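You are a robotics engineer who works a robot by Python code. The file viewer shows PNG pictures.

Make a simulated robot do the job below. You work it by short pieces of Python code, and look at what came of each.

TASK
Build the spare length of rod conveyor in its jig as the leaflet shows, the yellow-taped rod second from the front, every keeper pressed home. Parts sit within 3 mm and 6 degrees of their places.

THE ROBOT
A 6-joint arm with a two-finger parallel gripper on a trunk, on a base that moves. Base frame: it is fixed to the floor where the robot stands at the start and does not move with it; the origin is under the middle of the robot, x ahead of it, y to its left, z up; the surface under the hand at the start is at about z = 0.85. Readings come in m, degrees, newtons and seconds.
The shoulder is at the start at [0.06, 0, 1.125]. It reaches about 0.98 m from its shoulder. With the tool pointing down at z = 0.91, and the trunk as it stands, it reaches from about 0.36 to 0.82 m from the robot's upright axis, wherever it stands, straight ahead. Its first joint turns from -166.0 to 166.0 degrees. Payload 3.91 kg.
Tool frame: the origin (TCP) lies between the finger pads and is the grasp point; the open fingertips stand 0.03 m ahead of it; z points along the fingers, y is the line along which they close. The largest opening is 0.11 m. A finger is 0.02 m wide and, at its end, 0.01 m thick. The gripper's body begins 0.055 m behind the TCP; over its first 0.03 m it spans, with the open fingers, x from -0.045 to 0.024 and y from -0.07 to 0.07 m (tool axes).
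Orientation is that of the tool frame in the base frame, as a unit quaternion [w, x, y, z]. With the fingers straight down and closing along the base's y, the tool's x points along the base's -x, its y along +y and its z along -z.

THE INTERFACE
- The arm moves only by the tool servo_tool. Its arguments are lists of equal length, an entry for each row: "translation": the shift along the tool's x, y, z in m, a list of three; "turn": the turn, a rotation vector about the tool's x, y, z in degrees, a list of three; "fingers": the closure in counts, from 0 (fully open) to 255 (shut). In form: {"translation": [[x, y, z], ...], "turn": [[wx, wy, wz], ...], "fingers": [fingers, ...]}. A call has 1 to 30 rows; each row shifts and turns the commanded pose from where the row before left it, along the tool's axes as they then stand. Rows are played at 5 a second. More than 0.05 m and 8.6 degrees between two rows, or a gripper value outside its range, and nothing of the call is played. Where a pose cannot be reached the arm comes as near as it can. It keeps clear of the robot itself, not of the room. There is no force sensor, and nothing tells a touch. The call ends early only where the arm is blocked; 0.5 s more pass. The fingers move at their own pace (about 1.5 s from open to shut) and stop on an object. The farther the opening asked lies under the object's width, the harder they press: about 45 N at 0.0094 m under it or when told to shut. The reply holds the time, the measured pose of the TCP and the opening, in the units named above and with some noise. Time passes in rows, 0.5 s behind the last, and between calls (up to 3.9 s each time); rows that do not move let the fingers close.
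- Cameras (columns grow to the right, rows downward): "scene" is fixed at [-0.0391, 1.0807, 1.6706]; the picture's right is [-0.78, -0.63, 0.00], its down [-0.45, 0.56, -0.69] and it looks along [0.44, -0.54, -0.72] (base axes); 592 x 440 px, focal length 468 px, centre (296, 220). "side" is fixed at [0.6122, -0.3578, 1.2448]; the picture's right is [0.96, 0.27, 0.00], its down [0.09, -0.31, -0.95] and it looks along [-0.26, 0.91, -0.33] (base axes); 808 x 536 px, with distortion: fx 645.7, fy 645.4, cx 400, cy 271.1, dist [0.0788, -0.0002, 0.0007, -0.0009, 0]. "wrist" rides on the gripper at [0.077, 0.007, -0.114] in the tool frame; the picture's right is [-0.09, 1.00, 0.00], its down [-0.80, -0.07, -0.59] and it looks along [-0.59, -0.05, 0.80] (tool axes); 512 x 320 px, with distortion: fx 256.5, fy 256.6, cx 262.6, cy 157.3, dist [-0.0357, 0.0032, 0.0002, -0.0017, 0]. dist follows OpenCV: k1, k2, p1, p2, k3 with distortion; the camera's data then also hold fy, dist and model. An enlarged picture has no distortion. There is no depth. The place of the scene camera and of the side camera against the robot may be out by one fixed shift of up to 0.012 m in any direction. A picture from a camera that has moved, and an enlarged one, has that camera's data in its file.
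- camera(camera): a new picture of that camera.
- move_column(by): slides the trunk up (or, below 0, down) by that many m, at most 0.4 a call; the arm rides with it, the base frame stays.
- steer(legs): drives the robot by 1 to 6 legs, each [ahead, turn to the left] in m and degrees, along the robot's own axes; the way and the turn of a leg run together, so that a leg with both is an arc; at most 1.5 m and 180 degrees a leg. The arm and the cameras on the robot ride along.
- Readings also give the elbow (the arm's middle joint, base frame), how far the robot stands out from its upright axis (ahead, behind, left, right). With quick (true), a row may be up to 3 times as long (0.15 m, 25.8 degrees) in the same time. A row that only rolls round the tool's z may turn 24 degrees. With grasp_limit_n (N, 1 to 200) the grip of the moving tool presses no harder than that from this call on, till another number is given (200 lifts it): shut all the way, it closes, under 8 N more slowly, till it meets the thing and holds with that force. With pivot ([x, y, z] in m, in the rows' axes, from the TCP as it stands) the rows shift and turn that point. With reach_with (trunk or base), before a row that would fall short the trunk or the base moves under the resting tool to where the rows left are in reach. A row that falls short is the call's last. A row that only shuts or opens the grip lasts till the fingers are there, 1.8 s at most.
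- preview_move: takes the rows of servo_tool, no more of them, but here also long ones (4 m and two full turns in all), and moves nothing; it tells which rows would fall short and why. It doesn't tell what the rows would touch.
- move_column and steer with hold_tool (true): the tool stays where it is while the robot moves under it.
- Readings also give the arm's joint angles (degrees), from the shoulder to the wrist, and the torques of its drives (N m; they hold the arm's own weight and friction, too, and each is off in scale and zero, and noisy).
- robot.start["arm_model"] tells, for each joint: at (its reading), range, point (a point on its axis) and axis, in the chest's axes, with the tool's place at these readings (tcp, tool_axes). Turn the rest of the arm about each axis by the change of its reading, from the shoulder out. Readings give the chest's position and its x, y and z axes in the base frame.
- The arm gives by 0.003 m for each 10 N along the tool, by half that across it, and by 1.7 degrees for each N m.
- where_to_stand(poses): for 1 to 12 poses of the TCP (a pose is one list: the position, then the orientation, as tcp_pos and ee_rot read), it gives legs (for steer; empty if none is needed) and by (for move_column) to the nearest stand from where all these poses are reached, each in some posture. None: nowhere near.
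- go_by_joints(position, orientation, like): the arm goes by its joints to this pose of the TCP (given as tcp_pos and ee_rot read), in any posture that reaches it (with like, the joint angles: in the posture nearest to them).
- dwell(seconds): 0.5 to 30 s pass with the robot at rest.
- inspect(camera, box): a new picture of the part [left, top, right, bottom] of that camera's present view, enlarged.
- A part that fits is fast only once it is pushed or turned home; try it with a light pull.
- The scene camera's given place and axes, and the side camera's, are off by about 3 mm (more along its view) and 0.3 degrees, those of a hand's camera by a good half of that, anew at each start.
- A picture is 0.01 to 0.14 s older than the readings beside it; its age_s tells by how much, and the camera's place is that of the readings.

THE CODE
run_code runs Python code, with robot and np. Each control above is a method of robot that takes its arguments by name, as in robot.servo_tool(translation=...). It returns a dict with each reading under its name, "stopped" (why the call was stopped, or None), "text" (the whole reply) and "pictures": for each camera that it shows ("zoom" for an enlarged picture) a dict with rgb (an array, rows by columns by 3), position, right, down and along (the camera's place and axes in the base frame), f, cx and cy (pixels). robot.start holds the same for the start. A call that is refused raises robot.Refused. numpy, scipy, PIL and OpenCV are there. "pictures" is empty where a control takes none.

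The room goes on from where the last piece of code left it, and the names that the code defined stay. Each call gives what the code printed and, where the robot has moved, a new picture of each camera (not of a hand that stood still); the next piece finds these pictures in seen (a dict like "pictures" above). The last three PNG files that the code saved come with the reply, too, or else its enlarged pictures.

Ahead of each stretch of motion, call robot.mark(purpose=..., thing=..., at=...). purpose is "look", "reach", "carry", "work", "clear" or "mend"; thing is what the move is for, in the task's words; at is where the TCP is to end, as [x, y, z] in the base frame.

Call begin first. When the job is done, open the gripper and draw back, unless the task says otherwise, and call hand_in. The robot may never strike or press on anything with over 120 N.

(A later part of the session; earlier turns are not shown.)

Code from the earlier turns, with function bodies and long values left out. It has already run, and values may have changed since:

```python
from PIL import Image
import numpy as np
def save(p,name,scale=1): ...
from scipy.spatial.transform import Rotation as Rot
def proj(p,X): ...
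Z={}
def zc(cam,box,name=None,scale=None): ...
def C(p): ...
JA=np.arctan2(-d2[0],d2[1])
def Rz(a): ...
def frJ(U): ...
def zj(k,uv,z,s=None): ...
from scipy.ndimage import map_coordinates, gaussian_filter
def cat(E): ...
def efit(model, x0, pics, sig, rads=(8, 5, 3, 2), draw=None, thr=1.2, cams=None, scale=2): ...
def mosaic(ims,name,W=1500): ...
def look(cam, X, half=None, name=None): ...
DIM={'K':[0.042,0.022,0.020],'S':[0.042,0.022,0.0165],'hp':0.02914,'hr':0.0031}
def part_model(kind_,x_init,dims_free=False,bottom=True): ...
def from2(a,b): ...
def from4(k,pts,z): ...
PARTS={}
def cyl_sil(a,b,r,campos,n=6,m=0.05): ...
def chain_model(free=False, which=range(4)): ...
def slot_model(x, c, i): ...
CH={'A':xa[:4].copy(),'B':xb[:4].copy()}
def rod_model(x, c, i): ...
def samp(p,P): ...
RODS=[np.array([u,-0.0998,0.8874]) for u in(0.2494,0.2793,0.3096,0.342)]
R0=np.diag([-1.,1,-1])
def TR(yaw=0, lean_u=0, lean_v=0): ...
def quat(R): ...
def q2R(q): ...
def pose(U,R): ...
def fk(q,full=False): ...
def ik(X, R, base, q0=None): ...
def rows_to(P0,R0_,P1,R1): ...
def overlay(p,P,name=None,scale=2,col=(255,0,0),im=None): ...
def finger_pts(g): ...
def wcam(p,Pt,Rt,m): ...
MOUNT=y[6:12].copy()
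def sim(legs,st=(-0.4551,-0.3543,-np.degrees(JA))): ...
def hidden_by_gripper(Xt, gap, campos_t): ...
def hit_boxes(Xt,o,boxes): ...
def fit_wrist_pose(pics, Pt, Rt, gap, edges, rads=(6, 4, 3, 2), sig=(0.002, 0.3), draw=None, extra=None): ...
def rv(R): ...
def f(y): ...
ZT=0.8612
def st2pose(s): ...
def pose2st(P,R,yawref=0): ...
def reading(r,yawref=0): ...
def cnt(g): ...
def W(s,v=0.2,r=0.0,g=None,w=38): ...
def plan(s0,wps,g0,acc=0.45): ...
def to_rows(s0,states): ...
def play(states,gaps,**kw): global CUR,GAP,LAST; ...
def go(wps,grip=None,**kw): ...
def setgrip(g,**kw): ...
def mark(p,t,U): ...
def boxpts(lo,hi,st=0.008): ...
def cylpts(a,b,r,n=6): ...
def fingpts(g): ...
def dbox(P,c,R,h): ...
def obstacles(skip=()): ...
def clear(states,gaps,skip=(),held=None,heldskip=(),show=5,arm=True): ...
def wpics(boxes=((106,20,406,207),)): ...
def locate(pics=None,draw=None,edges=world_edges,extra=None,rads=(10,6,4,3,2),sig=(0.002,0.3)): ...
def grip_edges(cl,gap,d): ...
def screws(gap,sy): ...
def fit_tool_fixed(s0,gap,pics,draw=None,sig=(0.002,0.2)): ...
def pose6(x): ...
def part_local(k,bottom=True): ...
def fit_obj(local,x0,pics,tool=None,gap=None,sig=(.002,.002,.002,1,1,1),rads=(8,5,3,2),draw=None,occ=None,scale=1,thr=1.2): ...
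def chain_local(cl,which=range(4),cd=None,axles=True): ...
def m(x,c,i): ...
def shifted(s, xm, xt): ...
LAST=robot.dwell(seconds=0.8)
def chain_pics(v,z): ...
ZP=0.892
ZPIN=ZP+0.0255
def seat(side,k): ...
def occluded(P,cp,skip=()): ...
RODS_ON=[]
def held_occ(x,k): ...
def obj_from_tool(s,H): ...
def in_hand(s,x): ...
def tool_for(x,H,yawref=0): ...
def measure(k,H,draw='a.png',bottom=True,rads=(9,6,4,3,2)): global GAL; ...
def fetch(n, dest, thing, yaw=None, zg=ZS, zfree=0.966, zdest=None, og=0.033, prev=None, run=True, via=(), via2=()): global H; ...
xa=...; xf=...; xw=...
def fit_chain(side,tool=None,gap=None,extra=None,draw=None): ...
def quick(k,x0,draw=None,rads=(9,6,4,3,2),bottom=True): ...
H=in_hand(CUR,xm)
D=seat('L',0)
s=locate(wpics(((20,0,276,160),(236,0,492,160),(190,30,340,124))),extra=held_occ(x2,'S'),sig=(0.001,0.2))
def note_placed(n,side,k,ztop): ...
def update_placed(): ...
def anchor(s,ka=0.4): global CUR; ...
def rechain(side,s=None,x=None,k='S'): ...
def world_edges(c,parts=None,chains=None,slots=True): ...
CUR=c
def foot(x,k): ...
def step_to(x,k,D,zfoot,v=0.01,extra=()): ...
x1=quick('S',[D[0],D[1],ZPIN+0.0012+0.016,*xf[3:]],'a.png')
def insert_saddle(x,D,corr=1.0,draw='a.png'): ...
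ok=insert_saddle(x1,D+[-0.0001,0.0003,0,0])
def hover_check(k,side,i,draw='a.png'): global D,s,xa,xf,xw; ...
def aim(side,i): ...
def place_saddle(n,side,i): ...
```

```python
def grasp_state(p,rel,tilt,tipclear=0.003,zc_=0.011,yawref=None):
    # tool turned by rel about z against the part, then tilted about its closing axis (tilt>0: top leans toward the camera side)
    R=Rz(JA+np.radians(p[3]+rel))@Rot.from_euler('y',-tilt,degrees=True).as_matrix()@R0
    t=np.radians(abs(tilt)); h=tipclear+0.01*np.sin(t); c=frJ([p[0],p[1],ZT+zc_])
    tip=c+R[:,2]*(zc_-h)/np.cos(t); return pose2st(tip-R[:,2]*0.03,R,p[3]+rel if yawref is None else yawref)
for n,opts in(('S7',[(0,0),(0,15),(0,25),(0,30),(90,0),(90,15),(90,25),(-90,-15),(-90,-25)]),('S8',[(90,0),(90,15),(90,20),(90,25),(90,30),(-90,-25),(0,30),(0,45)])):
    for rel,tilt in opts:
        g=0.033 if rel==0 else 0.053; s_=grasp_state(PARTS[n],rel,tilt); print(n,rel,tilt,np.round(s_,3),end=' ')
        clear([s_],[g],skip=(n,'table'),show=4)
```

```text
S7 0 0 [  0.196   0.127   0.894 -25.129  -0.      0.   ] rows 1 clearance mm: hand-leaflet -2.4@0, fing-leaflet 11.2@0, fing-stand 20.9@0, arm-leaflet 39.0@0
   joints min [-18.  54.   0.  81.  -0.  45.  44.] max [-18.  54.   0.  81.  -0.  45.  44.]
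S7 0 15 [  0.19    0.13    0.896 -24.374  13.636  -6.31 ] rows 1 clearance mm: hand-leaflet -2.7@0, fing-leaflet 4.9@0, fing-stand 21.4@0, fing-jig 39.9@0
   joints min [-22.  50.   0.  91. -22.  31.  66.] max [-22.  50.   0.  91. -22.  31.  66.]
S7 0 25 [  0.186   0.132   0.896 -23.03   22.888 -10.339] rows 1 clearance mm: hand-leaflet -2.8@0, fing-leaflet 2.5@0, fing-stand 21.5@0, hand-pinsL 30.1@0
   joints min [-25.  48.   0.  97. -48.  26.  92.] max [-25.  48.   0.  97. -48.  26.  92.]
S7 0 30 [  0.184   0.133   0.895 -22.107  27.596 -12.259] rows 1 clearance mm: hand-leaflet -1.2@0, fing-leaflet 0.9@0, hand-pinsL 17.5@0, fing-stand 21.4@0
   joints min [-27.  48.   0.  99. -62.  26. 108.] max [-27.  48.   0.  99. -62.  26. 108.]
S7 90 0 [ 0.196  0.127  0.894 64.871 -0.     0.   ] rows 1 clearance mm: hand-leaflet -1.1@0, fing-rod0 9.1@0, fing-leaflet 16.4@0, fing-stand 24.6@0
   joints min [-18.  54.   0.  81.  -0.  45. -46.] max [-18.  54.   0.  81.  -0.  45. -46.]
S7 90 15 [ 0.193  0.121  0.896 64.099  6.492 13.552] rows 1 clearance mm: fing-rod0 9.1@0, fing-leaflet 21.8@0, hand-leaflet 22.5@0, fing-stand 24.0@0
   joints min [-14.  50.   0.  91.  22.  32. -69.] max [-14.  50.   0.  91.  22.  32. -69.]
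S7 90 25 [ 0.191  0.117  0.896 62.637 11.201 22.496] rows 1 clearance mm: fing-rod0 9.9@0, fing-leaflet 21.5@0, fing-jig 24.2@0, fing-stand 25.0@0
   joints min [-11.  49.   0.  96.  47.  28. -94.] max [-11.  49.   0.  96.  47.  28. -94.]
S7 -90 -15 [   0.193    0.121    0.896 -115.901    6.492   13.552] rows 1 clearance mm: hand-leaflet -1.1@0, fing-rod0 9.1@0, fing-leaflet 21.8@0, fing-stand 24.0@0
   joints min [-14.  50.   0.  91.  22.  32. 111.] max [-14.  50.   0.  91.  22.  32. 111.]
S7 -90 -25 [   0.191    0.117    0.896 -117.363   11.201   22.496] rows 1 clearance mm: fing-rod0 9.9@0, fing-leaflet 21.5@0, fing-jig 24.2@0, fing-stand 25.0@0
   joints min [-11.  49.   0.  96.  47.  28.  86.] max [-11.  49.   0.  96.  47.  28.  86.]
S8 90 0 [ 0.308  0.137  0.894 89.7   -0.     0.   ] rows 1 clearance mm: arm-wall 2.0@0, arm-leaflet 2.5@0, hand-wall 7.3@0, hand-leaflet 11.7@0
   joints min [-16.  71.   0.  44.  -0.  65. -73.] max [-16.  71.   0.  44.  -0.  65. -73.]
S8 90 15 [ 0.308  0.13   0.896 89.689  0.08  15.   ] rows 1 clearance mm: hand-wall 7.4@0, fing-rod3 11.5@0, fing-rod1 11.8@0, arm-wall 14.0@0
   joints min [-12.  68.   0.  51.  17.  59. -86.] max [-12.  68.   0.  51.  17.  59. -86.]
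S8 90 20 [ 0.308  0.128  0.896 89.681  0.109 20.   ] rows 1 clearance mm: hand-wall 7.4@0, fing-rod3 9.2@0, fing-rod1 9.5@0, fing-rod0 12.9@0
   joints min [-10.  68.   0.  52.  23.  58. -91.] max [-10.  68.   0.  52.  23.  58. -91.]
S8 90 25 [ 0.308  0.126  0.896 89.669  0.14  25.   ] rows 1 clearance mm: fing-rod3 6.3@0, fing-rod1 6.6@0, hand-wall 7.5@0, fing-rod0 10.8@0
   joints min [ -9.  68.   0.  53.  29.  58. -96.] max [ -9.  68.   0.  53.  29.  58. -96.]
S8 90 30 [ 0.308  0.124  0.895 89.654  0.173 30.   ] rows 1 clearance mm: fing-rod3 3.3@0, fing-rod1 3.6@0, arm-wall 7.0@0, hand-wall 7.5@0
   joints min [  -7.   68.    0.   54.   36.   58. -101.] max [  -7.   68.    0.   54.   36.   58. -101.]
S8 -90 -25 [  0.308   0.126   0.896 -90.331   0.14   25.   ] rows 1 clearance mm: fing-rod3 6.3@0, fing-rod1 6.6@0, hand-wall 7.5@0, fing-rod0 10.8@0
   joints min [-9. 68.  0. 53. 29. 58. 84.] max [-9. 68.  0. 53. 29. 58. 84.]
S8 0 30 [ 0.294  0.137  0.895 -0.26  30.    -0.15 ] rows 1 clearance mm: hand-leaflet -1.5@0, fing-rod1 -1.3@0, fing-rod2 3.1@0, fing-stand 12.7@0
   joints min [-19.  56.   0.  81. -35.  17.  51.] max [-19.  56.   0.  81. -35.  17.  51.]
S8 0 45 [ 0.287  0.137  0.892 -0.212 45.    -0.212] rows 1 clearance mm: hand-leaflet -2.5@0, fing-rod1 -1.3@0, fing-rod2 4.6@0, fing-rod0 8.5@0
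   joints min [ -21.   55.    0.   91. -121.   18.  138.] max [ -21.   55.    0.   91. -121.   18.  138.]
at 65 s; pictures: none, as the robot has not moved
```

```python
print('trolley back',zj('sc6',(567,35),0.875),zj('sc6',(567,80),0.86))
def avg(cam,box,n=4):
    ps=[zc(cam,box) for i in range(n)]; p=dict(ps[0]); p['rgb']=np.mean([q['rgb'].astype(float) for q in ps],0); return p
pa_=avg('scene',[90,0,330,178]); pb_=avg('side',[590,40,808,400])
vv,zz=np.meshgrid(np.arange(-0.40,0.12,0.002),np.arange(0.95,1.30,0.002))
def hpf(a,ok,s1,s2):
    a=a.reshape(vv.shape)*ok; w=ok*1.; return gaussian_filter(a,s1)/(gaussian_filter(w,s1)+1e-6)-gaussian_filter(a,s2)/(gaussian_filter(w,s2)+1e-6)
from scipy.ndimage import binary_erosion
res=[]
for u in np.arange(0.36,0.46,0.005):
    P=frJ(np.stack([np.full(vv.size,u),vv.ravel(),zz.ravel()],1)); a,oa=samp(pa_,P); b,ob=samp(pb_,P)
    uvb=proj(C(Z['sdF']),P); uva=proj(C(Z['scF']),P)
    ok=(oa&ob&(uvb[:,0]>600)&(uvb[:,0]<805)&(uvb[:,1]<350)&(uva[:,0]<305)&(uva[:,1]<125+(260-uva[:,0])*0.3)).reshape(vv.shape); ok2=binary_erosion(ok,iterations=6)
    out=[]
    for s1,s2 in(((1,3),(4,12)),((2,5),(8,20))):
        A,B=hpf(a,ok,s1,s2),hpf(b,ok,s1,s2); out.append(round(np.corrcoef(A[ok2],B[ok2])[0,1],2))
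    res.append((round(u,3),int(ok2.sum()),*out))
    if abs(u-0.385)<1e-4: Image.fromarray(np.clip(128+np.hstack([A*ok,B*ok])*50,0,255).astype(np.uint8)[::-1]).resize((1040,350)).save('a.png')
print(res)
```

```text
trolley back [ 0.3473 -0.3731  0.875 ] [ 0.3489 -0.375   0.86  ]
[(np.float64(0.36), 25711, np.float64(-0.02), np.float64(-0.01)), (np.float64(0.365), 25336, np.float64(-0.11), np.float64(-0.02)), (np.float64(0.37), 24958, np.float64(-0.17), np.float64(0.14)), (np.float64(0.375), 24552, np.float64(0.16), np.float64(0.48)), (np.float64(0.38), 24129, np.float64(0.55), np.float64(0.73)), (np.float64(0.385), 23688, np.float64(0.32), np.float64(0.58)), (np.float64(0.39), 23220, np.float64(-0.03), np.float64(0.24)), (np.float64(0.395), 22740, np.float64(-0.07), np.float64(-0.02)), (np.float64(0.4), 22241, np.float64(-0.06), np.float64(-0.15)), (np.float64(0.405), 21729, np.float64(-0.06), np.float64(-0.2)), (np.float64(0.41), 21205, np.float64(-0.11), np.float64(-0.2)), (np.float64(0.415), 20661, np.float64(-0.11), np.float64(-0.12)), (np.float64(0.42), 20113, np.float64(-0.02), np.float64(0.01)), (np.float64(0.425), 19538, np.float64(0.07), np.float64(0.12)), (np.float64(0.43), 18958, np.float64(0.07), np.float64(0.15)), (np.float64(0.435), 18366, np.float64(0.03), np.float64(0.1)), (np.float64(0.44), 17765, np.float64(0.01), np.float64(0.02)), (np.float64(0.445), 17163, np.float64(-0.05), np.float64(-0.07)), (np.float64(0.45), 16550, np.float64(-0.1), np.float64(-0.13)), (np.float64(0.455), 15935, np.float64(-0.02), np.float64(-0.13)), (np.float64(0.46), 15319, np.float64(0.04), np.float64(-0.11))]
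at 65 s; pictures: a.png
```

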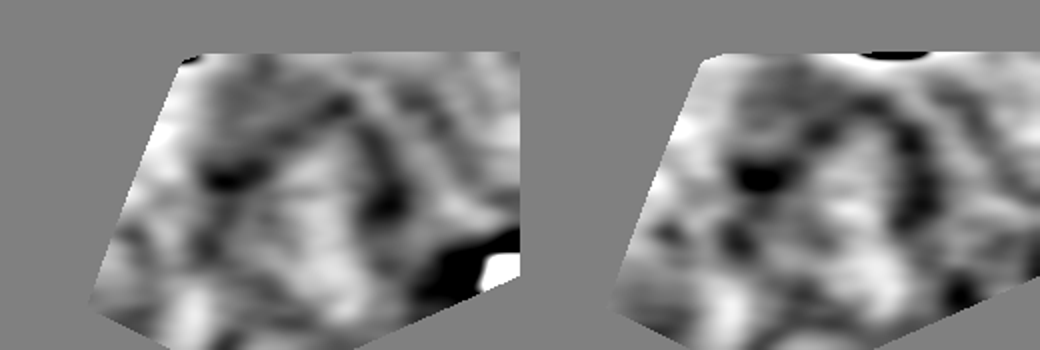

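```python
_obst=obstacles
def obstacles(skip=()):
    O=_obst(skip); O['wall']=(np.array([.481,0,1]),np.eye(3),np.array([.1,2,1]))
    for i,p in enumerate(RODS_ON): 
        if 'on%d'%i not in skip: O['on%d'%i]=(np.array(p[:3]),np.eye(3),np.array([.007,.184,.007]))
    return O
def up(s,dz,**k):
    s=np.array(s,float).copy(); s[2]+=dz; return s
def atz(s,z):
    s=np.array(s,float).copy(); s[2]=z; return s
def fetch2(n,dest,thing,gs_,og,rel_open=0.033,prev=None,via=(),via2=(),zfree=0.97,run=True,after_grip=None,stop_at_grip=False,hovgap=0.003,minclear=0.0018,vmax=0.22):
    global H,W2,HOV
    p=PARTS[n].copy(); k=n[0]; c=CUR.copy(); H=in_hand(gs_,p)
    hov=tool_for([dest[0],dest[1],ZPIN+hovgap+DIM[k][2],dest[3]],H,gs_[3]-p[3]); zc_=max(zfree-0.004,hov[2]+0.012)
    w1=[W(atz(c,zfree+0.002),v=0.12,r=0.015),*via,W(atz(gs_,zfree),v=vmax,r=0.025,g=og),W(up(gs_,0.012),v=0.13,r=0.003),W(gs_,v=0.05)]
    w2=[W(atz(gs_,zc_+0.004),v=0.13,r=0.02),*via2,W(atz(hov,zc_),v=vmax,r=0.008),W(hov,v=0.04)]
    st,g=plan(c,w1,rel_open); b1=clear(st,g,arm=True,show=7)
    d=np.array(DIM[k]); hp=boxpts((-d[0]/2,-d[1]/2,-d[2]),(d[0]/2,d[1]/2,0),0.005)@H[1].T+H[0]; gw=0.041 if og>0.045 else 0.021
    st,g=plan(gs_,w2,gw); b2=clear(st,g,skip=(n,),held=hp,heldskip=('table',),arm=True,show=7)
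    if min(b1[0][1][0],b2[0][1][0])<minclear: print('TOO CLOSE'); return False
    if not run: return False
    if prev: mark('clear',prev,w1[0]['s']); setgrip(rel_open)
    mark('reach',thing,gs_); W2=w2; HOV=hov
    if stop_at_grip: go(w1); return True
    go(w1,grip=0.0)
    if not gw-0.003<LAST['finger_gap']<gw+0.0025: raise RuntimeError('bad grip')
    if after_grip: after_grip()
    carry2(n,thing); return True
def carry2(n,thing):
    PARTS.pop(n); mark('carry',thing,up(HOV,-0.0285 if n[0]=='S' else -0.0125)); go(W2)
g7=grasp_state(PARTS['S7'],90,15,0.0035)
via=[W([0.11,0.10,0.985,32,3,7],v=0.2,r=0.05,g=0.053)]
fetch2('S7',seat('R',1),'saddle',g7,0.053,via=via,run=False)
```

```text
rows 16 clearance mm: fing-table 3.5@15, fing-S3 5.2@0, fing-S7 5.5@14, fing-rod0 9.1@15, fing-chainL 11.9@0, fing-pinsL 13.7@0, fing-leaflet 20.7@13
   joints min [-28.  34.   0.  91.  -0.  32. -69.] max [-14.  50.   0. 104.  22.  43.  29.]
rows 15 clearance mm: held-pinsR 2.9@14, fing-pinsR 7.9@14, fing-table 13.9@0, fing-rod0 18.9@0, fing-leaflet 23.2@1, hand-leaflet 25.1@0, held-leaflet 27.3@1
   joints min [ -14.   26.    0.   91.   19.   32. -136.] max [ 26.  49.   0. 126.  26.  38. -65.]
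at 65 s; pictures: none, as the robot has not moved
```

```python
def snap():
    global WS,WS_s,WS_gap
    WS=wpics(((0,0,256,160),(256,0,512,160),(300,80,512,212))); WS_s=reading(LAST,CUR[3]); WS_gap=LAST['finger_gap']
    save(WS[2],'b.png',2)
if fetch2('S7',seat('R',1),'saddle',g7,0.053,via=via,prev='saddle',after_grip=snap):
    print(hover_check('S','R',1))
```

```text
rows 16 clearance mm: fing-table 3.5@15, fing-S3 5.2@0, fing-S7 5.5@14, fing-rod0 9.1@15, fing-chainL 11.9@0, fing-pinsL 13.7@0, fing-leaflet 20.7@13
   joints min [-28.  34.   0.  91.  -0.  32. -69.] max [-14.  50.   0. 104.  22.  43.  29.]
rows 15 clearance mm: held-pinsR 2.9@14, fing-pinsR 7.9@14, fing-table 13.9@0, fing-rod0 18.9@0, fing-leaflet 23.2@1, hand-leaflet 25.1@0, held-leaflet 27.3@1
   joints min [ -14.   26.    0.   91.   19.   32. -136.] max [ 26.  49.   0. 126.  26.  38. -65.]
t 66.0 rows 1 at [ 0.0874  0.1943  0.9233  0.0091 -0.      0.    ] err mm/deg [-0.28  0.16  0.64 -0.    0.02  0.02] gap 0.0331 
t 70.5 rows 17 at [ 0.1914  0.1203  0.8956 64.0087  6.4653 13.7702] err mm/deg [-1.51 -0.68 -0.67 -0.09 -0.03  0.22] gap 0.0408 
t 73.9 rows 15 at [-0.0296 -0.2049  0.9553 90.0959  0.0054 15.1265] err mm/deg [-0.8  -3.13 -0.45 -0.06  0.05  0.13] gap 0.0408 
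chain R [   0.32 -195.25  892.      0.15   -0.07    0.22] 602 0.2 0.93
seen [-0.0284 -0.2039  0.9544 90.313  -0.127  15.1517] vs cmd [ 0.47 -2.14 -1.39  0.16 -0.09  0.15] G [-0.78 -1.14  1.47] dR [0.01 0.08 0.21] 251 0.23 0.88
  held  [ -28.34 -197.25  936.12    0.18    0.05    0.25] 107 0.16 0.95  seat [ -28.83 -195.32  892.      0.15]
  off mm [ 0.51 -1.86  2.62]
True
at 74 s; pictures: scene, wrist, side, b.png, a.png
```

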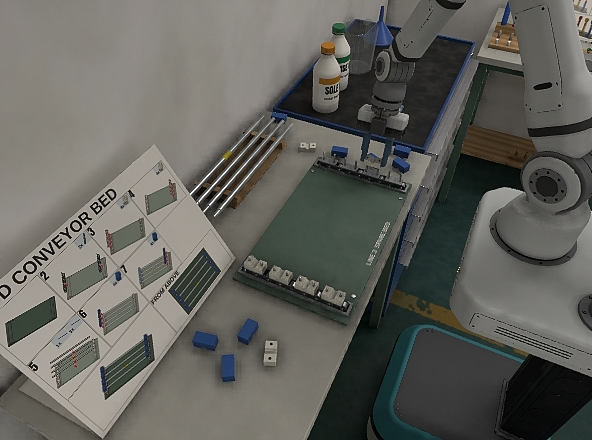

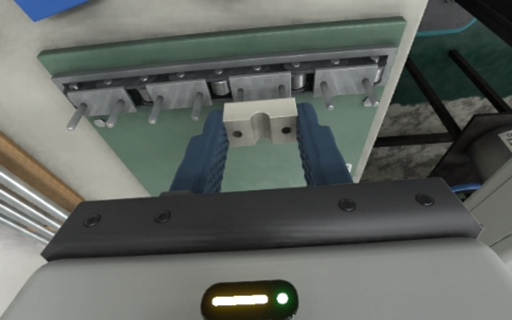

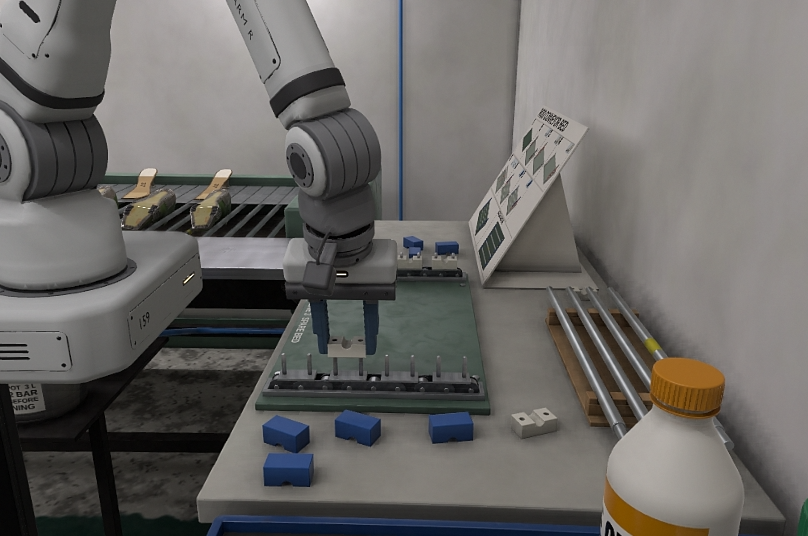

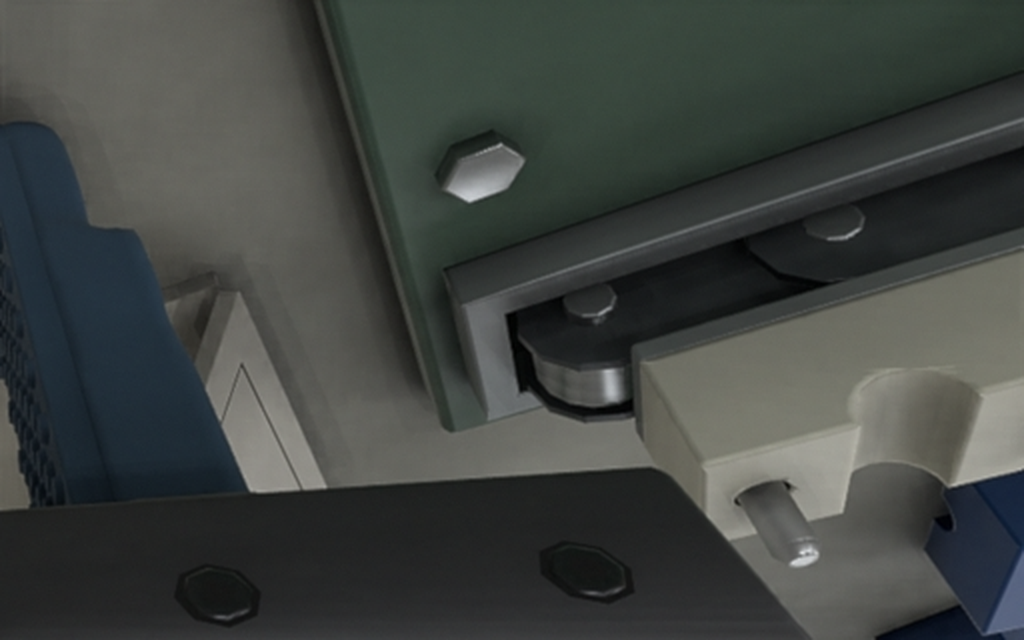

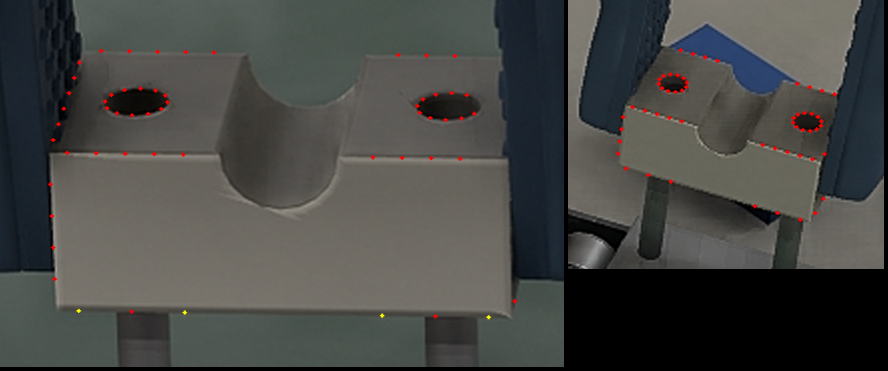

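```python
def finish_saddle(n,side,i):
    x=xf; A=aim(side,i)
    for it in range(2):
        if np.linalg.norm(foot(x,'S')[:2]-A[:2])<(0.0009 if it==0 else 0.0007) and abs(x[3]-A[3])<1: break
        go([W(step_to(x,'S',A,ZPIN+0.0013),v=0.01)])
        x=quick('S',[A[0],A[1],ZPIN+0.0013+0.016,*x[3:]]); print('  off mm',np.round((foot(x,'S')-[A[0],A[1],ZPIN])*1000,2))
    ok=insert_saddle(x,A,draw='c.png')
    if ok: note_placed(n,side,i,ZP+0.016)
    return ok
print(finish_saddle('S7','R',1))
p8=list(PARTS['S8'])+[0,0]
x8,inf=fit_obj(part_local('S'),p8,[WS[0]],WS_s,WS_gap,rads=(8,5,3,2),sig=(.002,.002,.0003,2,.01,.01),draw='a.png',scale=2); print(x8,inf)
save(WS[0],'b.png',2)
```

```text
t 74.5 rows 2 at [-0.03   -0.2022  0.9538 90.0959  0.0054 15.1265] err mm/deg [-0.55  0.01  0.45 -0.08  0.05  0.07] gap 0.0408 
  now [ -28.99 -195.14  935.52    0.16    0.09    0.14] 103 0.14 0.96
  off mm [0.07 0.1  2.02]
t 75.4 rows 3 at [-0.0291 -0.2003  0.947  90.1759  0.0853 15.2067] err mm/deg [0.48 2.04 0.67 0.   0.13 0.15] gap 0.0408 
[-0.5, -18.02, 0.11, -2.89, 0.24, 0.4, 0.04]
  now [ -29.14 -194.24  928.71    0.19    0.12    0.16] 99 0.11 0.98
t 76.2 rows 3 at [-0.0305 -0.2003  0.9276 90.1759  0.0853 15.2067] err mm/deg [-0.98  1.97  1.97  0.    0.13  0.15] gap 0.0408 
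[-1.16, -17.16, 0.01, -2.22, 0.28, 0.61, 0.07]
  now [ -29.78 -193.63  908.62    0.12    0.12    0.  ] 95 0.21 0.91
True
numpy/_core/fromnumeric.py:3860: RuntimeWarning: Mean of empty slice.
  return _methods._mean(a, axis=axis, dtype=dtype,
numpy/_core/_methods.py:144: RuntimeWarning: invalid value encountered in scalar divide
  ret = ret.dtype.type(ret / rcount)
[ 0.3076  0.1368  0.8771 -0.3     0.      0.    ] {'n': 0, 'med': nan, 'inl': nan, 'sd': array([0.002 , 0.002 , 0.0003, 2.    , 0.01  , 0.01  ])}
at 76 s; pictures: scene, wrist, side, c.png, a.png, b.png
```

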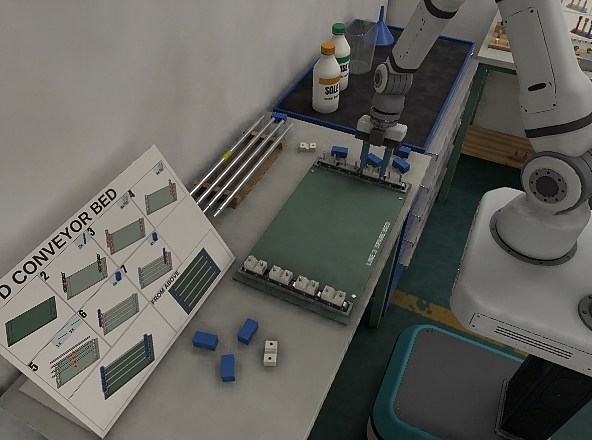

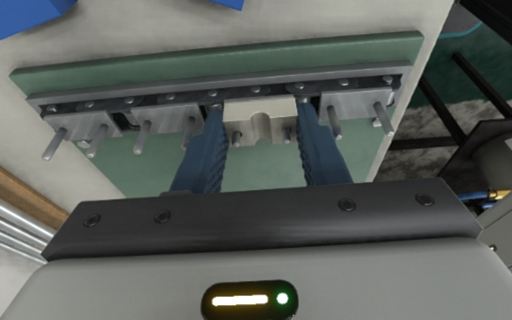

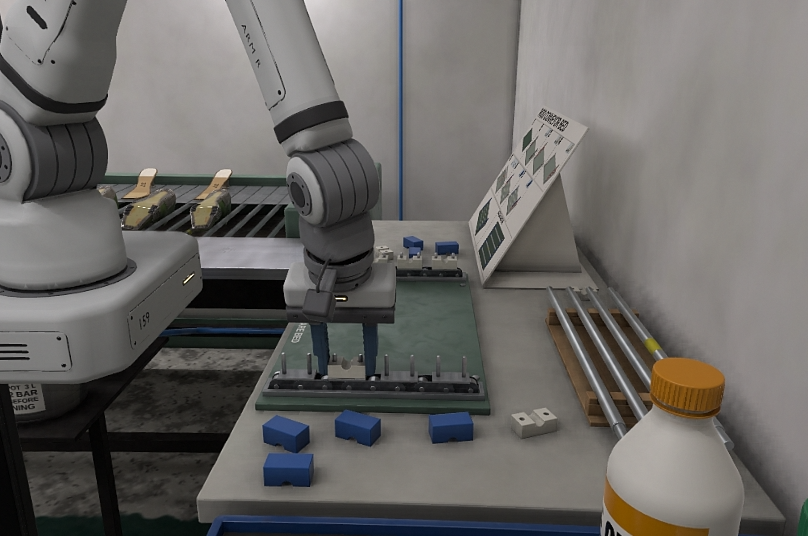

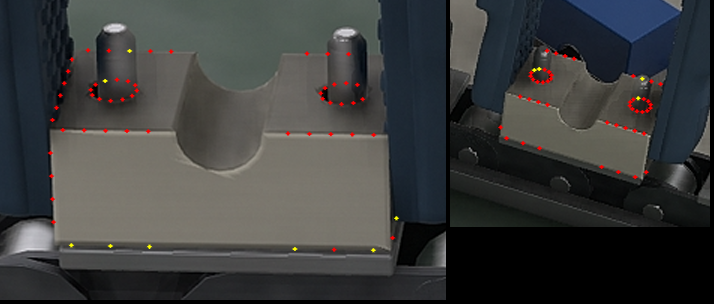

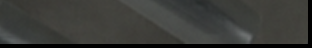

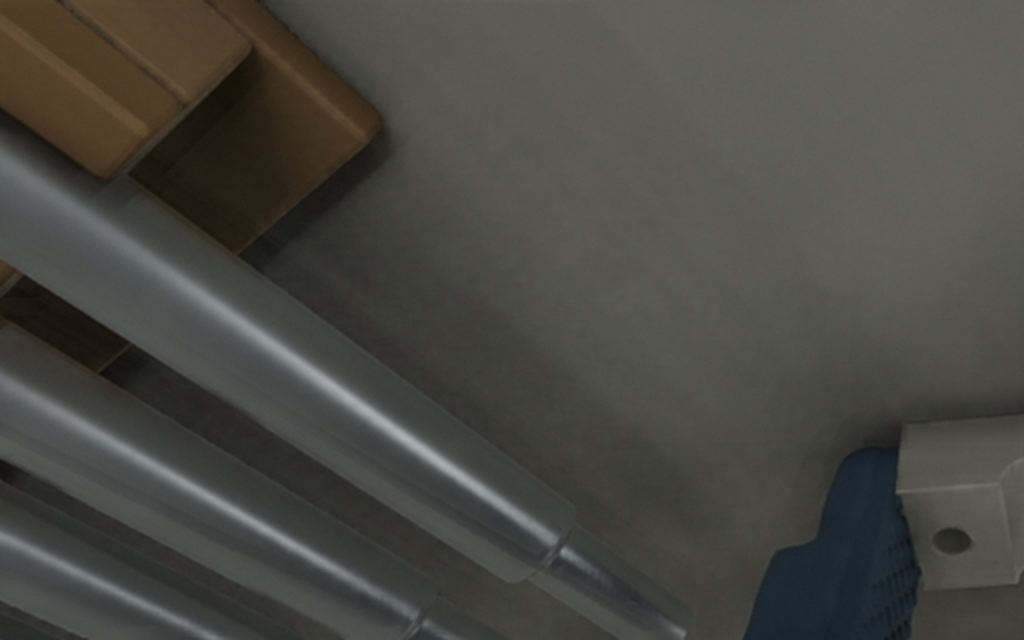

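```python
g8=grasp_state(PARTS['S8'],90,15,0.0035)
c=CUR.copy()
w1=[W(atz(c,0.972),v=0.12,r=0.02),W([0.27,0.05,0.975,90,0,15],v=0.22,r=0.05,g=0.053),W(atz(g8,0.965),v=0.12,r=0.015),W(up(g8,0.035),v=0.08)]
st,g=plan(c,w1+[W(g8,v=0.05)],0.051); b1=clear(st,g,show=9)
if b1[0][1][0]>0.002:
    mark('clear','saddle',w1[0]['s']); setgrip(0.051); mark('reach','saddle',g8); go(w1)
    rechain('R'); s0=reading(LAST,90)
    pw=wpics(((180,60,340,160),)); ps=look('side',frJ(PARTS['S8'][:3]))
    x8,inf=fit_obj(part_local('S'),p8,pw,s0,LAST['finger_gap'],rads=(12,8,5,3,2),sig=(.002,.002,.0003,2,.01,.01),draw='a.png',scale=2); print(x8,inf)
    save(ps,'b.png',1.5); look('side',frJ([0.33,0.1,1.0]),half=130,name='c.png')
```

```text
rows 21 clearance mm: fing-pinsR -1.9@0, fing-table 3.5@20, fing-S7 3.7@0, fing-S8 5.5@20, fing-rod3 11.4@20, fing-rod1 11.7@20, fing-chainR 12.8@0, fing-rod0 14.6@20, hand-wall 16.4@15
   joints min [ -12.   26.    0.   51.   16.   33. -138.] max [ 26.  68.   0. 126.  25.  63. -85.]
at 76 s; pictures: none, as the robot has not moved
```

```python
_obst2=obstacles
def obstacles(skip=()):
    O=_obst2(skip)
    for n,p in CH.items():
        O.pop('pins'+n,None)
        for k in range(4):
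            for sg in(-1,1):
                d=(k-1.5)*0.0583+sg*0.0145; O['pin%s%d%+d'%(n,k,sg)]=(np.array([p[0]+d,p[1]+d*np.radians(p[3]),p[2]+.0128]),np.eye(3),np.array([.0025,.0025,.0128]))
    return O
st,g=plan(c,w1+[W(g8,v=0.05)],0.051); b1=clear(st,g,show=9)
if b1[0][1][0]>0.002:
    mark('clear','saddle',w1[0]['s']); setgrip(0.051); mark('reach','saddle',g8); go(w1)
    rechain('R'); s0=reading(LAST,90)
    pw=wpics(((180,60,340,160),)); ps=look('side',frJ(PARTS['S8'][:3]))
    x8,inf=fit_obj(part_local('S'),p8,pw,s0,LAST['finger_gap'],rads=(12,8,5,3,2),sig=(.002,.002,.0003,2,.01,.01),draw='a.png',scale=2); print(x8,inf)
    save(ps,'b.png',1.5); look('side',frJ([0.33,0.1,1.0]),half=130,name='c.png')
```

```text
rows 21 clearance mm: fing-table 3.5@20, fing-S7 3.7@0, fing-pinR0+1 5.0@0, fing-S8 5.5@20, fing-pinR2-1 6.5@0, fing-pinR1+1 7.7@0, fing-pinR1-1 9.2@0, fing-rod3 11.4@20, fing-rod1 11.7@20
   joints min [ -12.   26.    0.   51.   16.   33. -138.] max [ 26.  68.   0. 126.  25.  63. -85.]
t 77.0 rows 1 at [-0.0302 -0.1999  0.9255 90.198  -0.0802 15.2247] err mm/deg [-0.67  2.41 -0.13  0.02 -0.03  0.17] gap 0.0506 
t 81.1 rows 18 at [ 0.3076  0.132   0.9312 89.6121 -0.0211 15.0632] err mm/deg [ 0.05  1.67 -0.07 -0.08 -0.1   0.06] gap 0.0525 
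chain R [  -0.11 -194.41  892.01   -0.04   -0.07    0.18] 553 0.2 0.94
[ 0.3077  0.1369  0.8772 -0.1929 -0.      0.0004] {'n': 68, 'med': 0.1, 'inl': 0.93, 'sd': array([0.    , 0.0001, 0.0001, 0.0932, 0.01  , 0.01  ])}
at 81 s; pictures: scene, wrist, side, a.png, b.png, c.png
```

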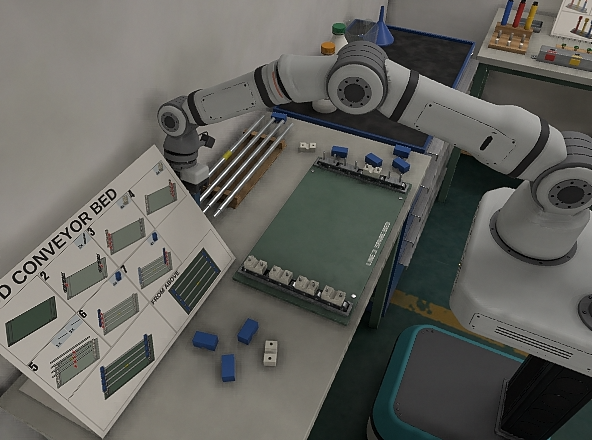

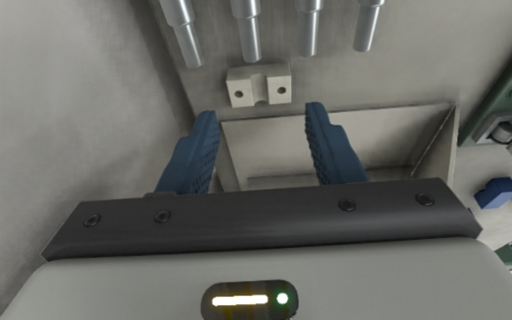

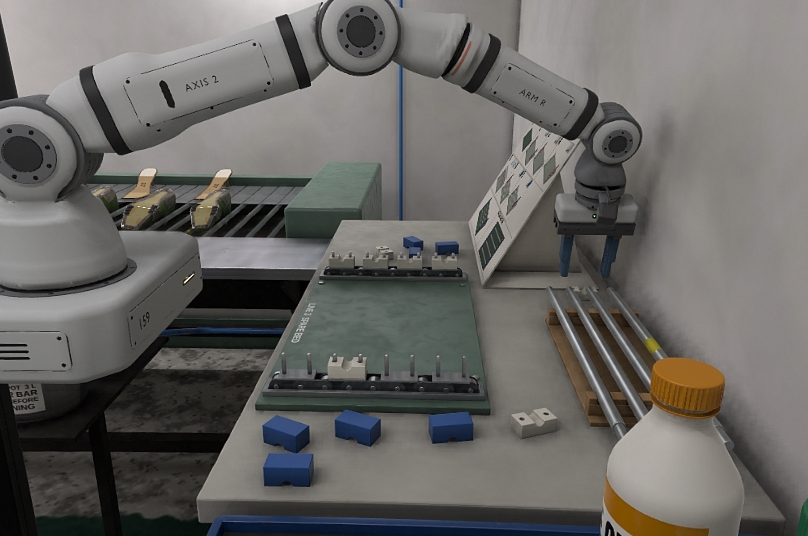

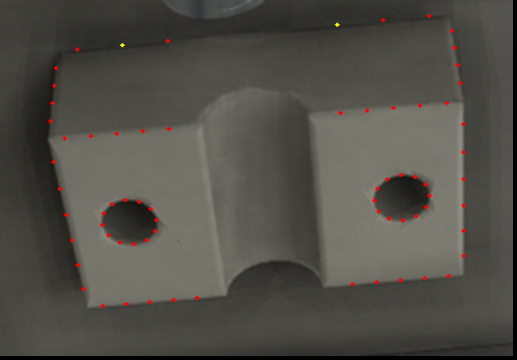

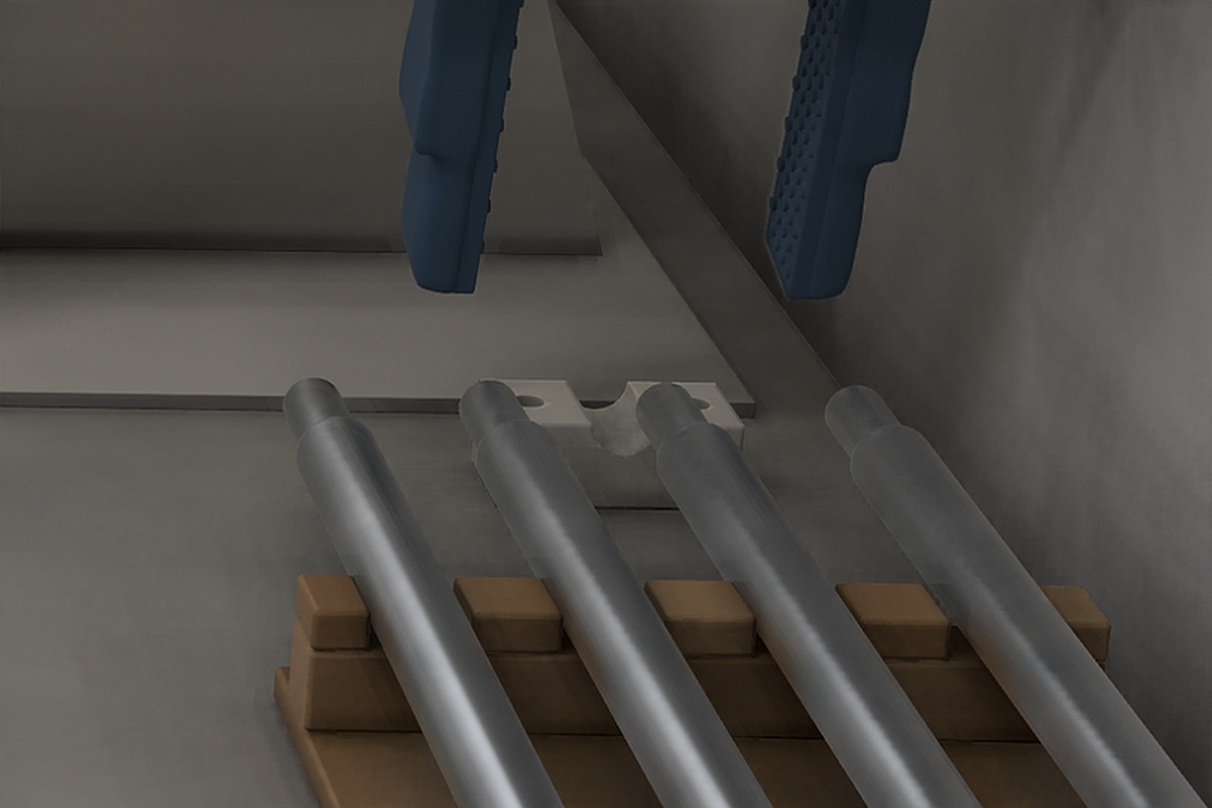

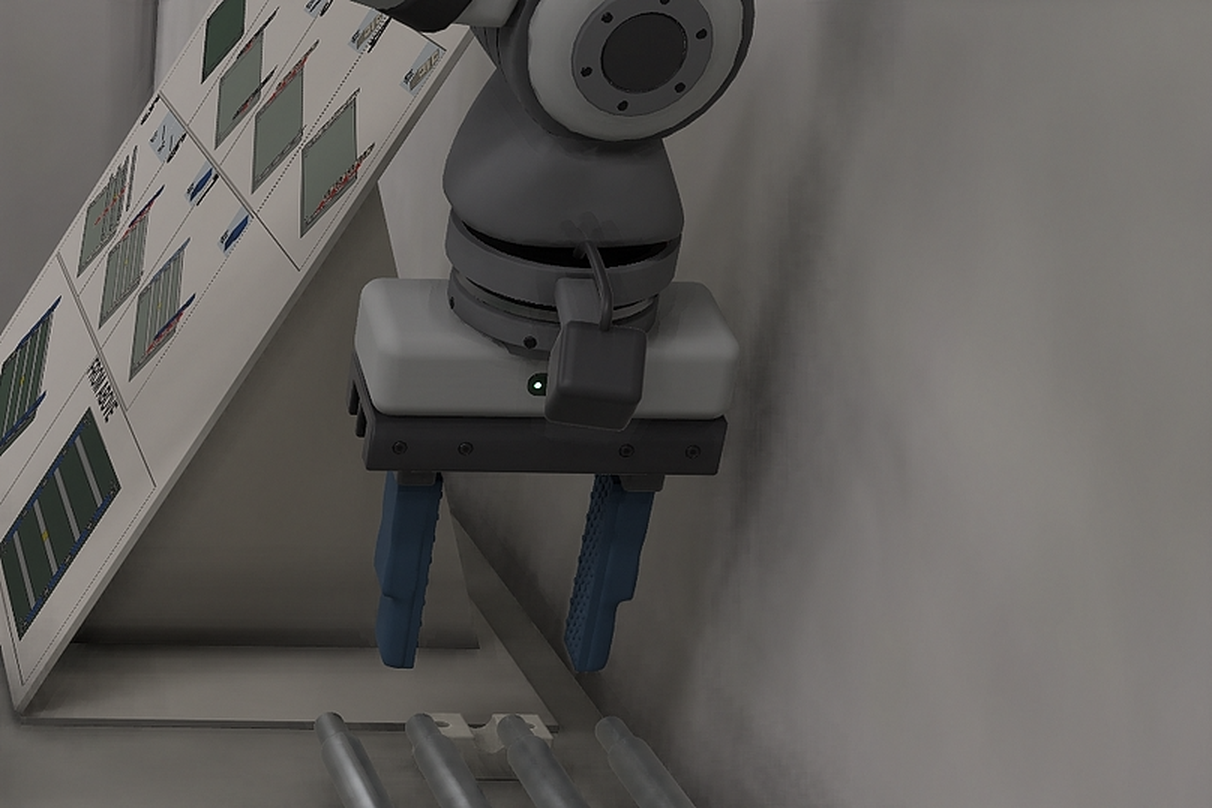

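```python
RD=[0.1835,0.2055,0.007,0.005]
def rod_local(cl,d=None,ends=(-1,1),n=30):
    sh,en,r,r2=RD if d is None else d; E=cyl_sil((0,-sh+0.002,0),(0,sh-0.002,0),r,cl,n,0.0)
    for s_ in ends:
        E+=cyl_sil((0,s_*(sh+0.004),0),(0,s_*(en-0.001),0),r2,cl,5,0.0)
        for y,rr in((s_*sh,r),(s_*en,r2)):
            a0=np.arctan2(cl[2],cl[0]); facing=(cl[1]-y)*s_>0
            t=a0+np.linspace(-1.2,1.2,9)
            if facing and rr==r2: t=a0+np.linspace(0,2*np.pi,12,endpoint=False)
            E.append((np.stack([rr*np.cos(t),y+0*t,rr*np.sin(t)],1),np.stack([-np.sin(t),0*t,np.cos(t)],1)))
    return cat(E)
PW8=wpics(((150,0,280,81),(270,0,400,81))); S8tool=s0.copy()
scL=zc('scene',[175,175,275,249]); 
GAL=[]
for i in range(4):
    o=frJ(RODS[i]); R=Rz(JA); Pt,Rt=st2pose(S8tool); pics=PW8+[Z['sc5'],Z['sc6'],Z['w1']][:2]
    cams=[wcam(p,Pt,Rt,MOUNT) if p['kind']=='wrist' else C(p) for p in pics]
    def m(x,c,j):
        P,T=rod_local((np.array(c['position'])-o)@R,[x[3],x[4],x[5],x[6]],n=60); return P@R.T+frJ(x[:3]),T@R.T
    x,inf=efit(m,list(RODS[i])+RD,pics,[.001,.001,.0005,.001,.001,.0005,.0005],rads=(5,3,2),cams=cams,draw=True if i==0 else None,scale=1.5); print(x*1000,inf['inl'],inf['n'])
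mosaic(GAL,'a.png'); save(PW8[0],'b.png',2); save(PW8[1],'c.png',2)
```

```text
[ 249.5411 -100.0253  886.9936  183.469   205.3498    6.7896    5.0066] 0.9 197
[ 278.7438 -100.3594  888.2212  183.9792  205.1978    6.8061    4.9203] 0.92 190
[ 308.761  -100.4088  888.1406  183.9773  205.237     6.8159    4.9688] 0.92 177
[ 342.2556 -100.0415  886.4654  184.029   206.1471    6.8688    5.0979] 0.83 145
at 81 s; pictures: a.png, b.png, c.png
```

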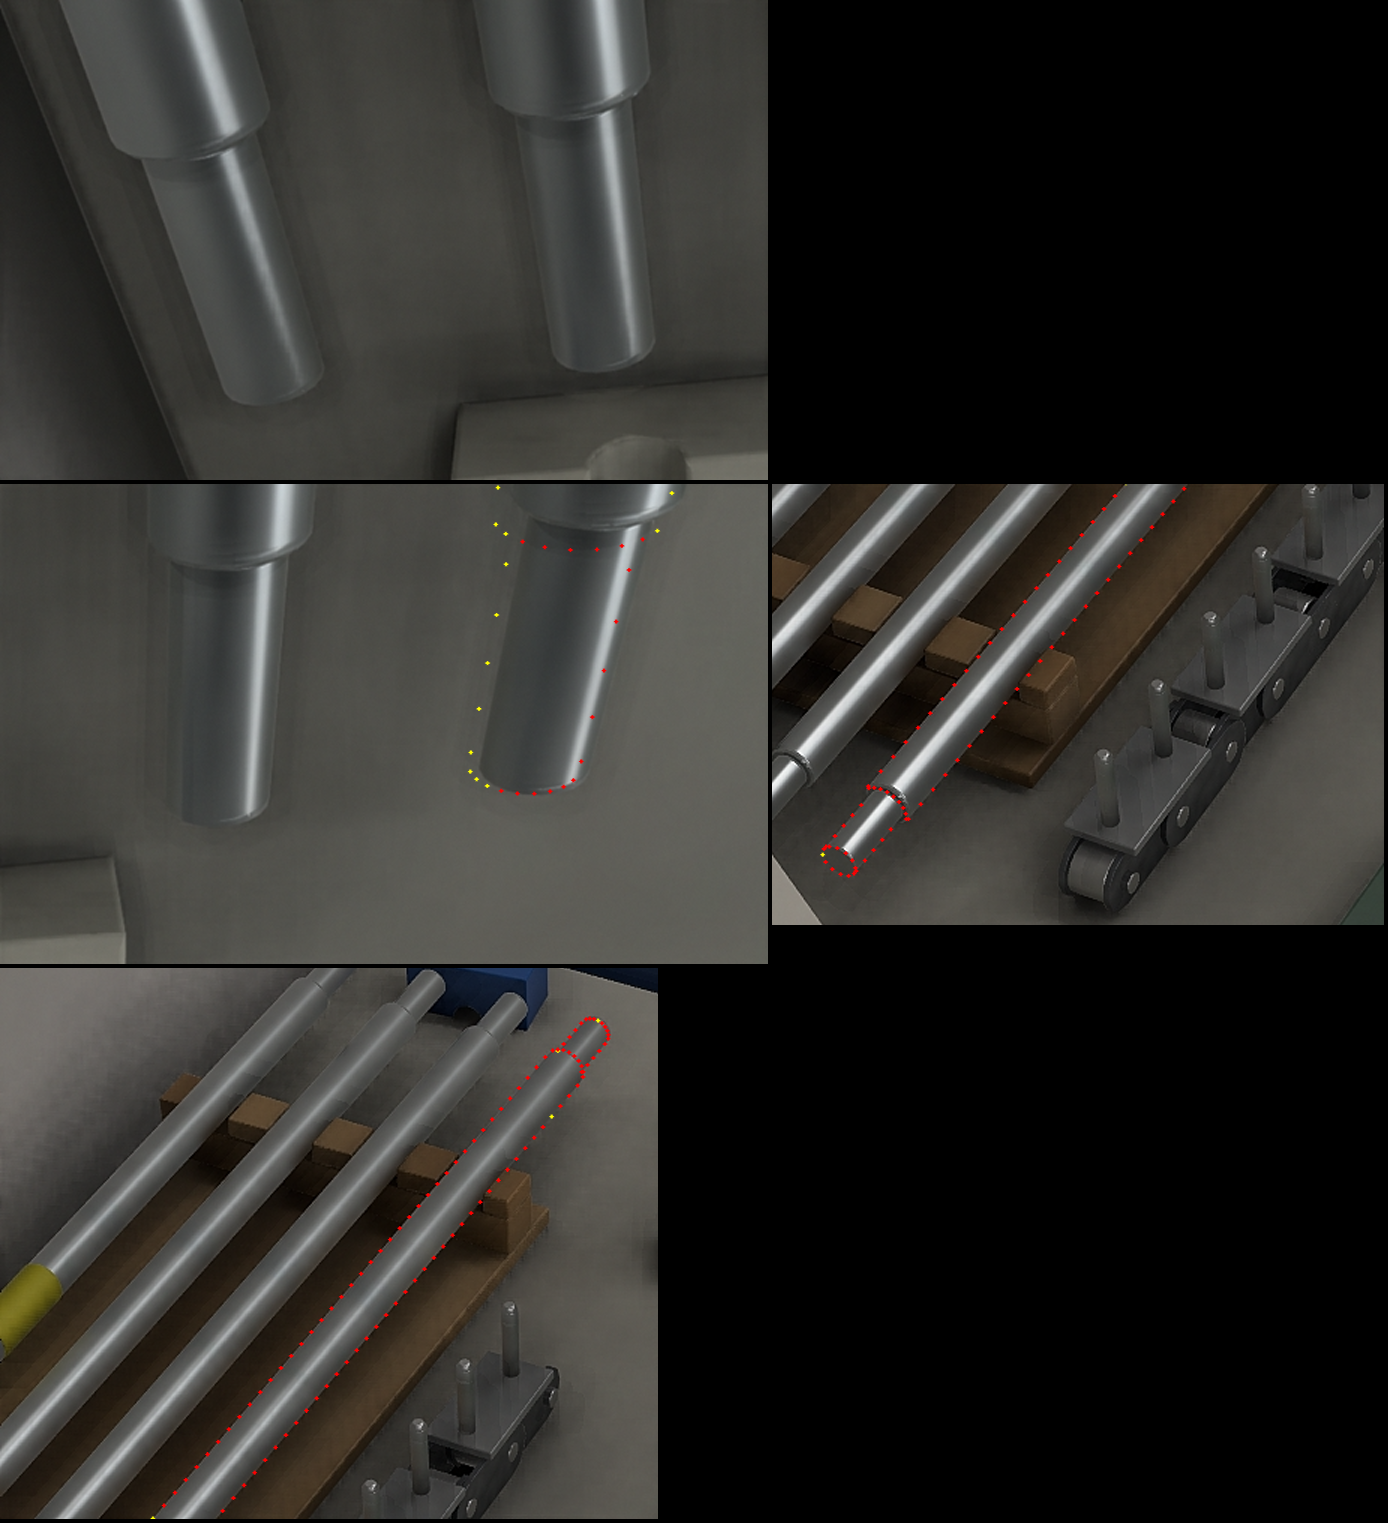

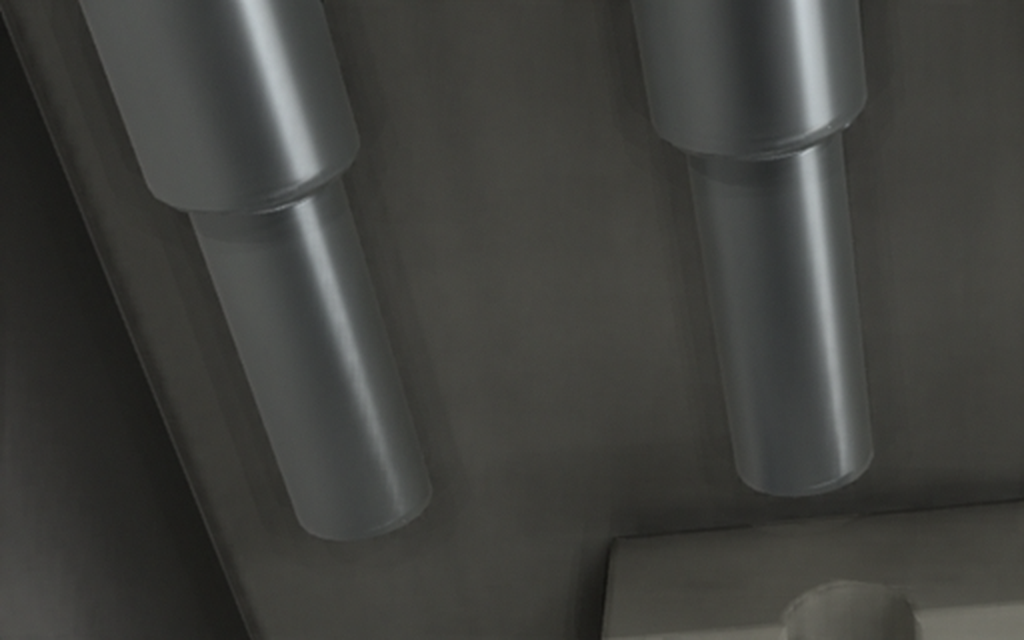

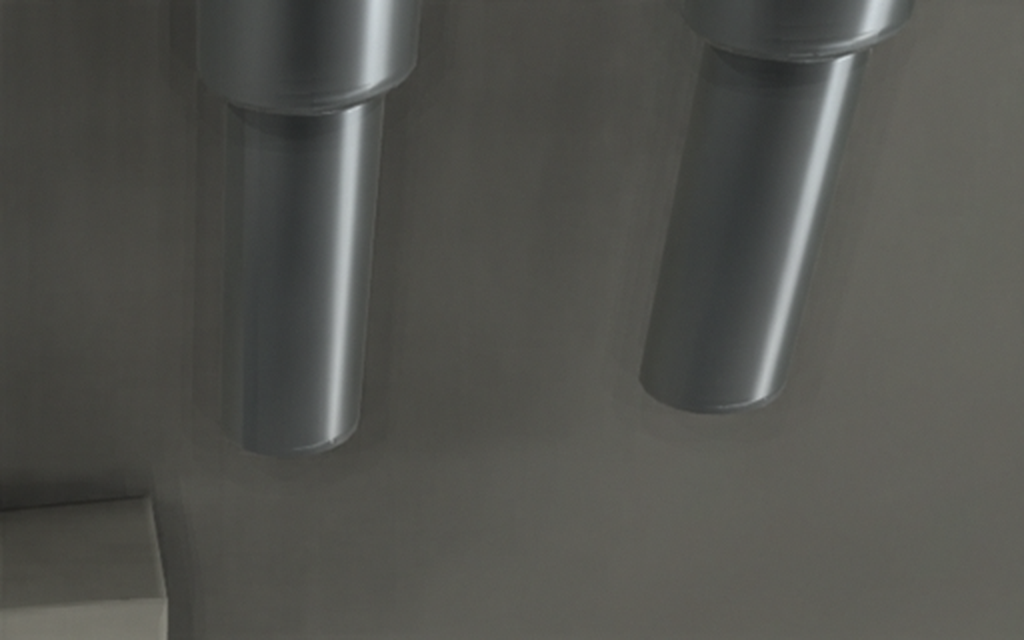

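```python
RD=[0.1815,0.2055,0.0069,0.005]
anchor(s0,0.3)
PARTS['S8']=x8[:4].copy(); g8=grasp_state(PARTS['S8'],90,15,0.0035); H=in_hand(g8,PARTS['S8'])
D=seat('R',3); HOV=tool_for([D[0],D[1],ZPIN+0.003+0.016,D[3]],H,90)
W2=[W(atz(g8,0.965),v=0.1,r=0.015),W([0.27,0.05,0.975,90,0,15],v=0.2,r=0.05),W(atz(HOV,0.968),v=0.22,r=0.008),W(HOV,v=0.04)]
hp=boxpts((-.021,-.011,-.016),(.021,.011,0),0.005)@H[1].T+H[0]
st,g=plan(g8,W2,0.041); b2=clear(st,g,skip=('S8',),held=hp,heldskip=('table',),show=7)
if b2[0][1][0]>0.002:
    go([W(up(g8,0.015),v=0.06,r=0.005),W(g8,v=0.04)],grip=0.0)
    assert 0.038<LAST['finger_gap']<0.0435
    carry2('S8','saddle'); print(hover_check('S','R',3))
```

```text
rows 16 clearance mm: held-pinR3-1 2.9@15, held-pinR3+1 2.9@15, fing-pinR3+1 8.5@15, fing-pinR3-1 8.5@15, fing-pinR2+1 13.3@15, fing-table 13.9@0, fing-rod3 14.7@0
   joints min [ -12.   36.    0.   51.   16.   44. -126.] max [ 20.  67.   0. 106.  20.  64. -85.]
t 83.3 rows 5 at [ 0.3067  0.1298  0.8955 89.6977 -0.123  14.9811] err mm/deg [-0.95 -0.72 -0.77 -0.1  -0.17 -0.02] gap 0.0405 
t 86.9 rows 16 at [ 0.0872 -0.1996  0.9561 90.1882 -0.0068 15.1359] err mm/deg [-0.14  1.34  0.51  0.23 -0.02  0.14] gap 0.0405 
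chain R [  -0.1  -194.38  892.     -0.06   -0.08    0.22] 552 0.19 0.94
seen [ 0.0872 -0.2003  0.9556 90.1364  0.0751 15.3369] vs cmd [-0.12  0.6   0.    0.18  0.06  0.34] G [-1.62 -3.12  1.89] dR [ 0.21 -0.02 -0.05] 284 0.32 0.85
  held  [  87.39 -192.54  937.3     0.15    0.13    0.35] 99 0.13 0.97  seat [  87.35 -194.48  892.     -0.06]
  off mm [0.09 2.03 3.8 ]
True
at 87 s; pictures: scene, wrist, side, a.png
```

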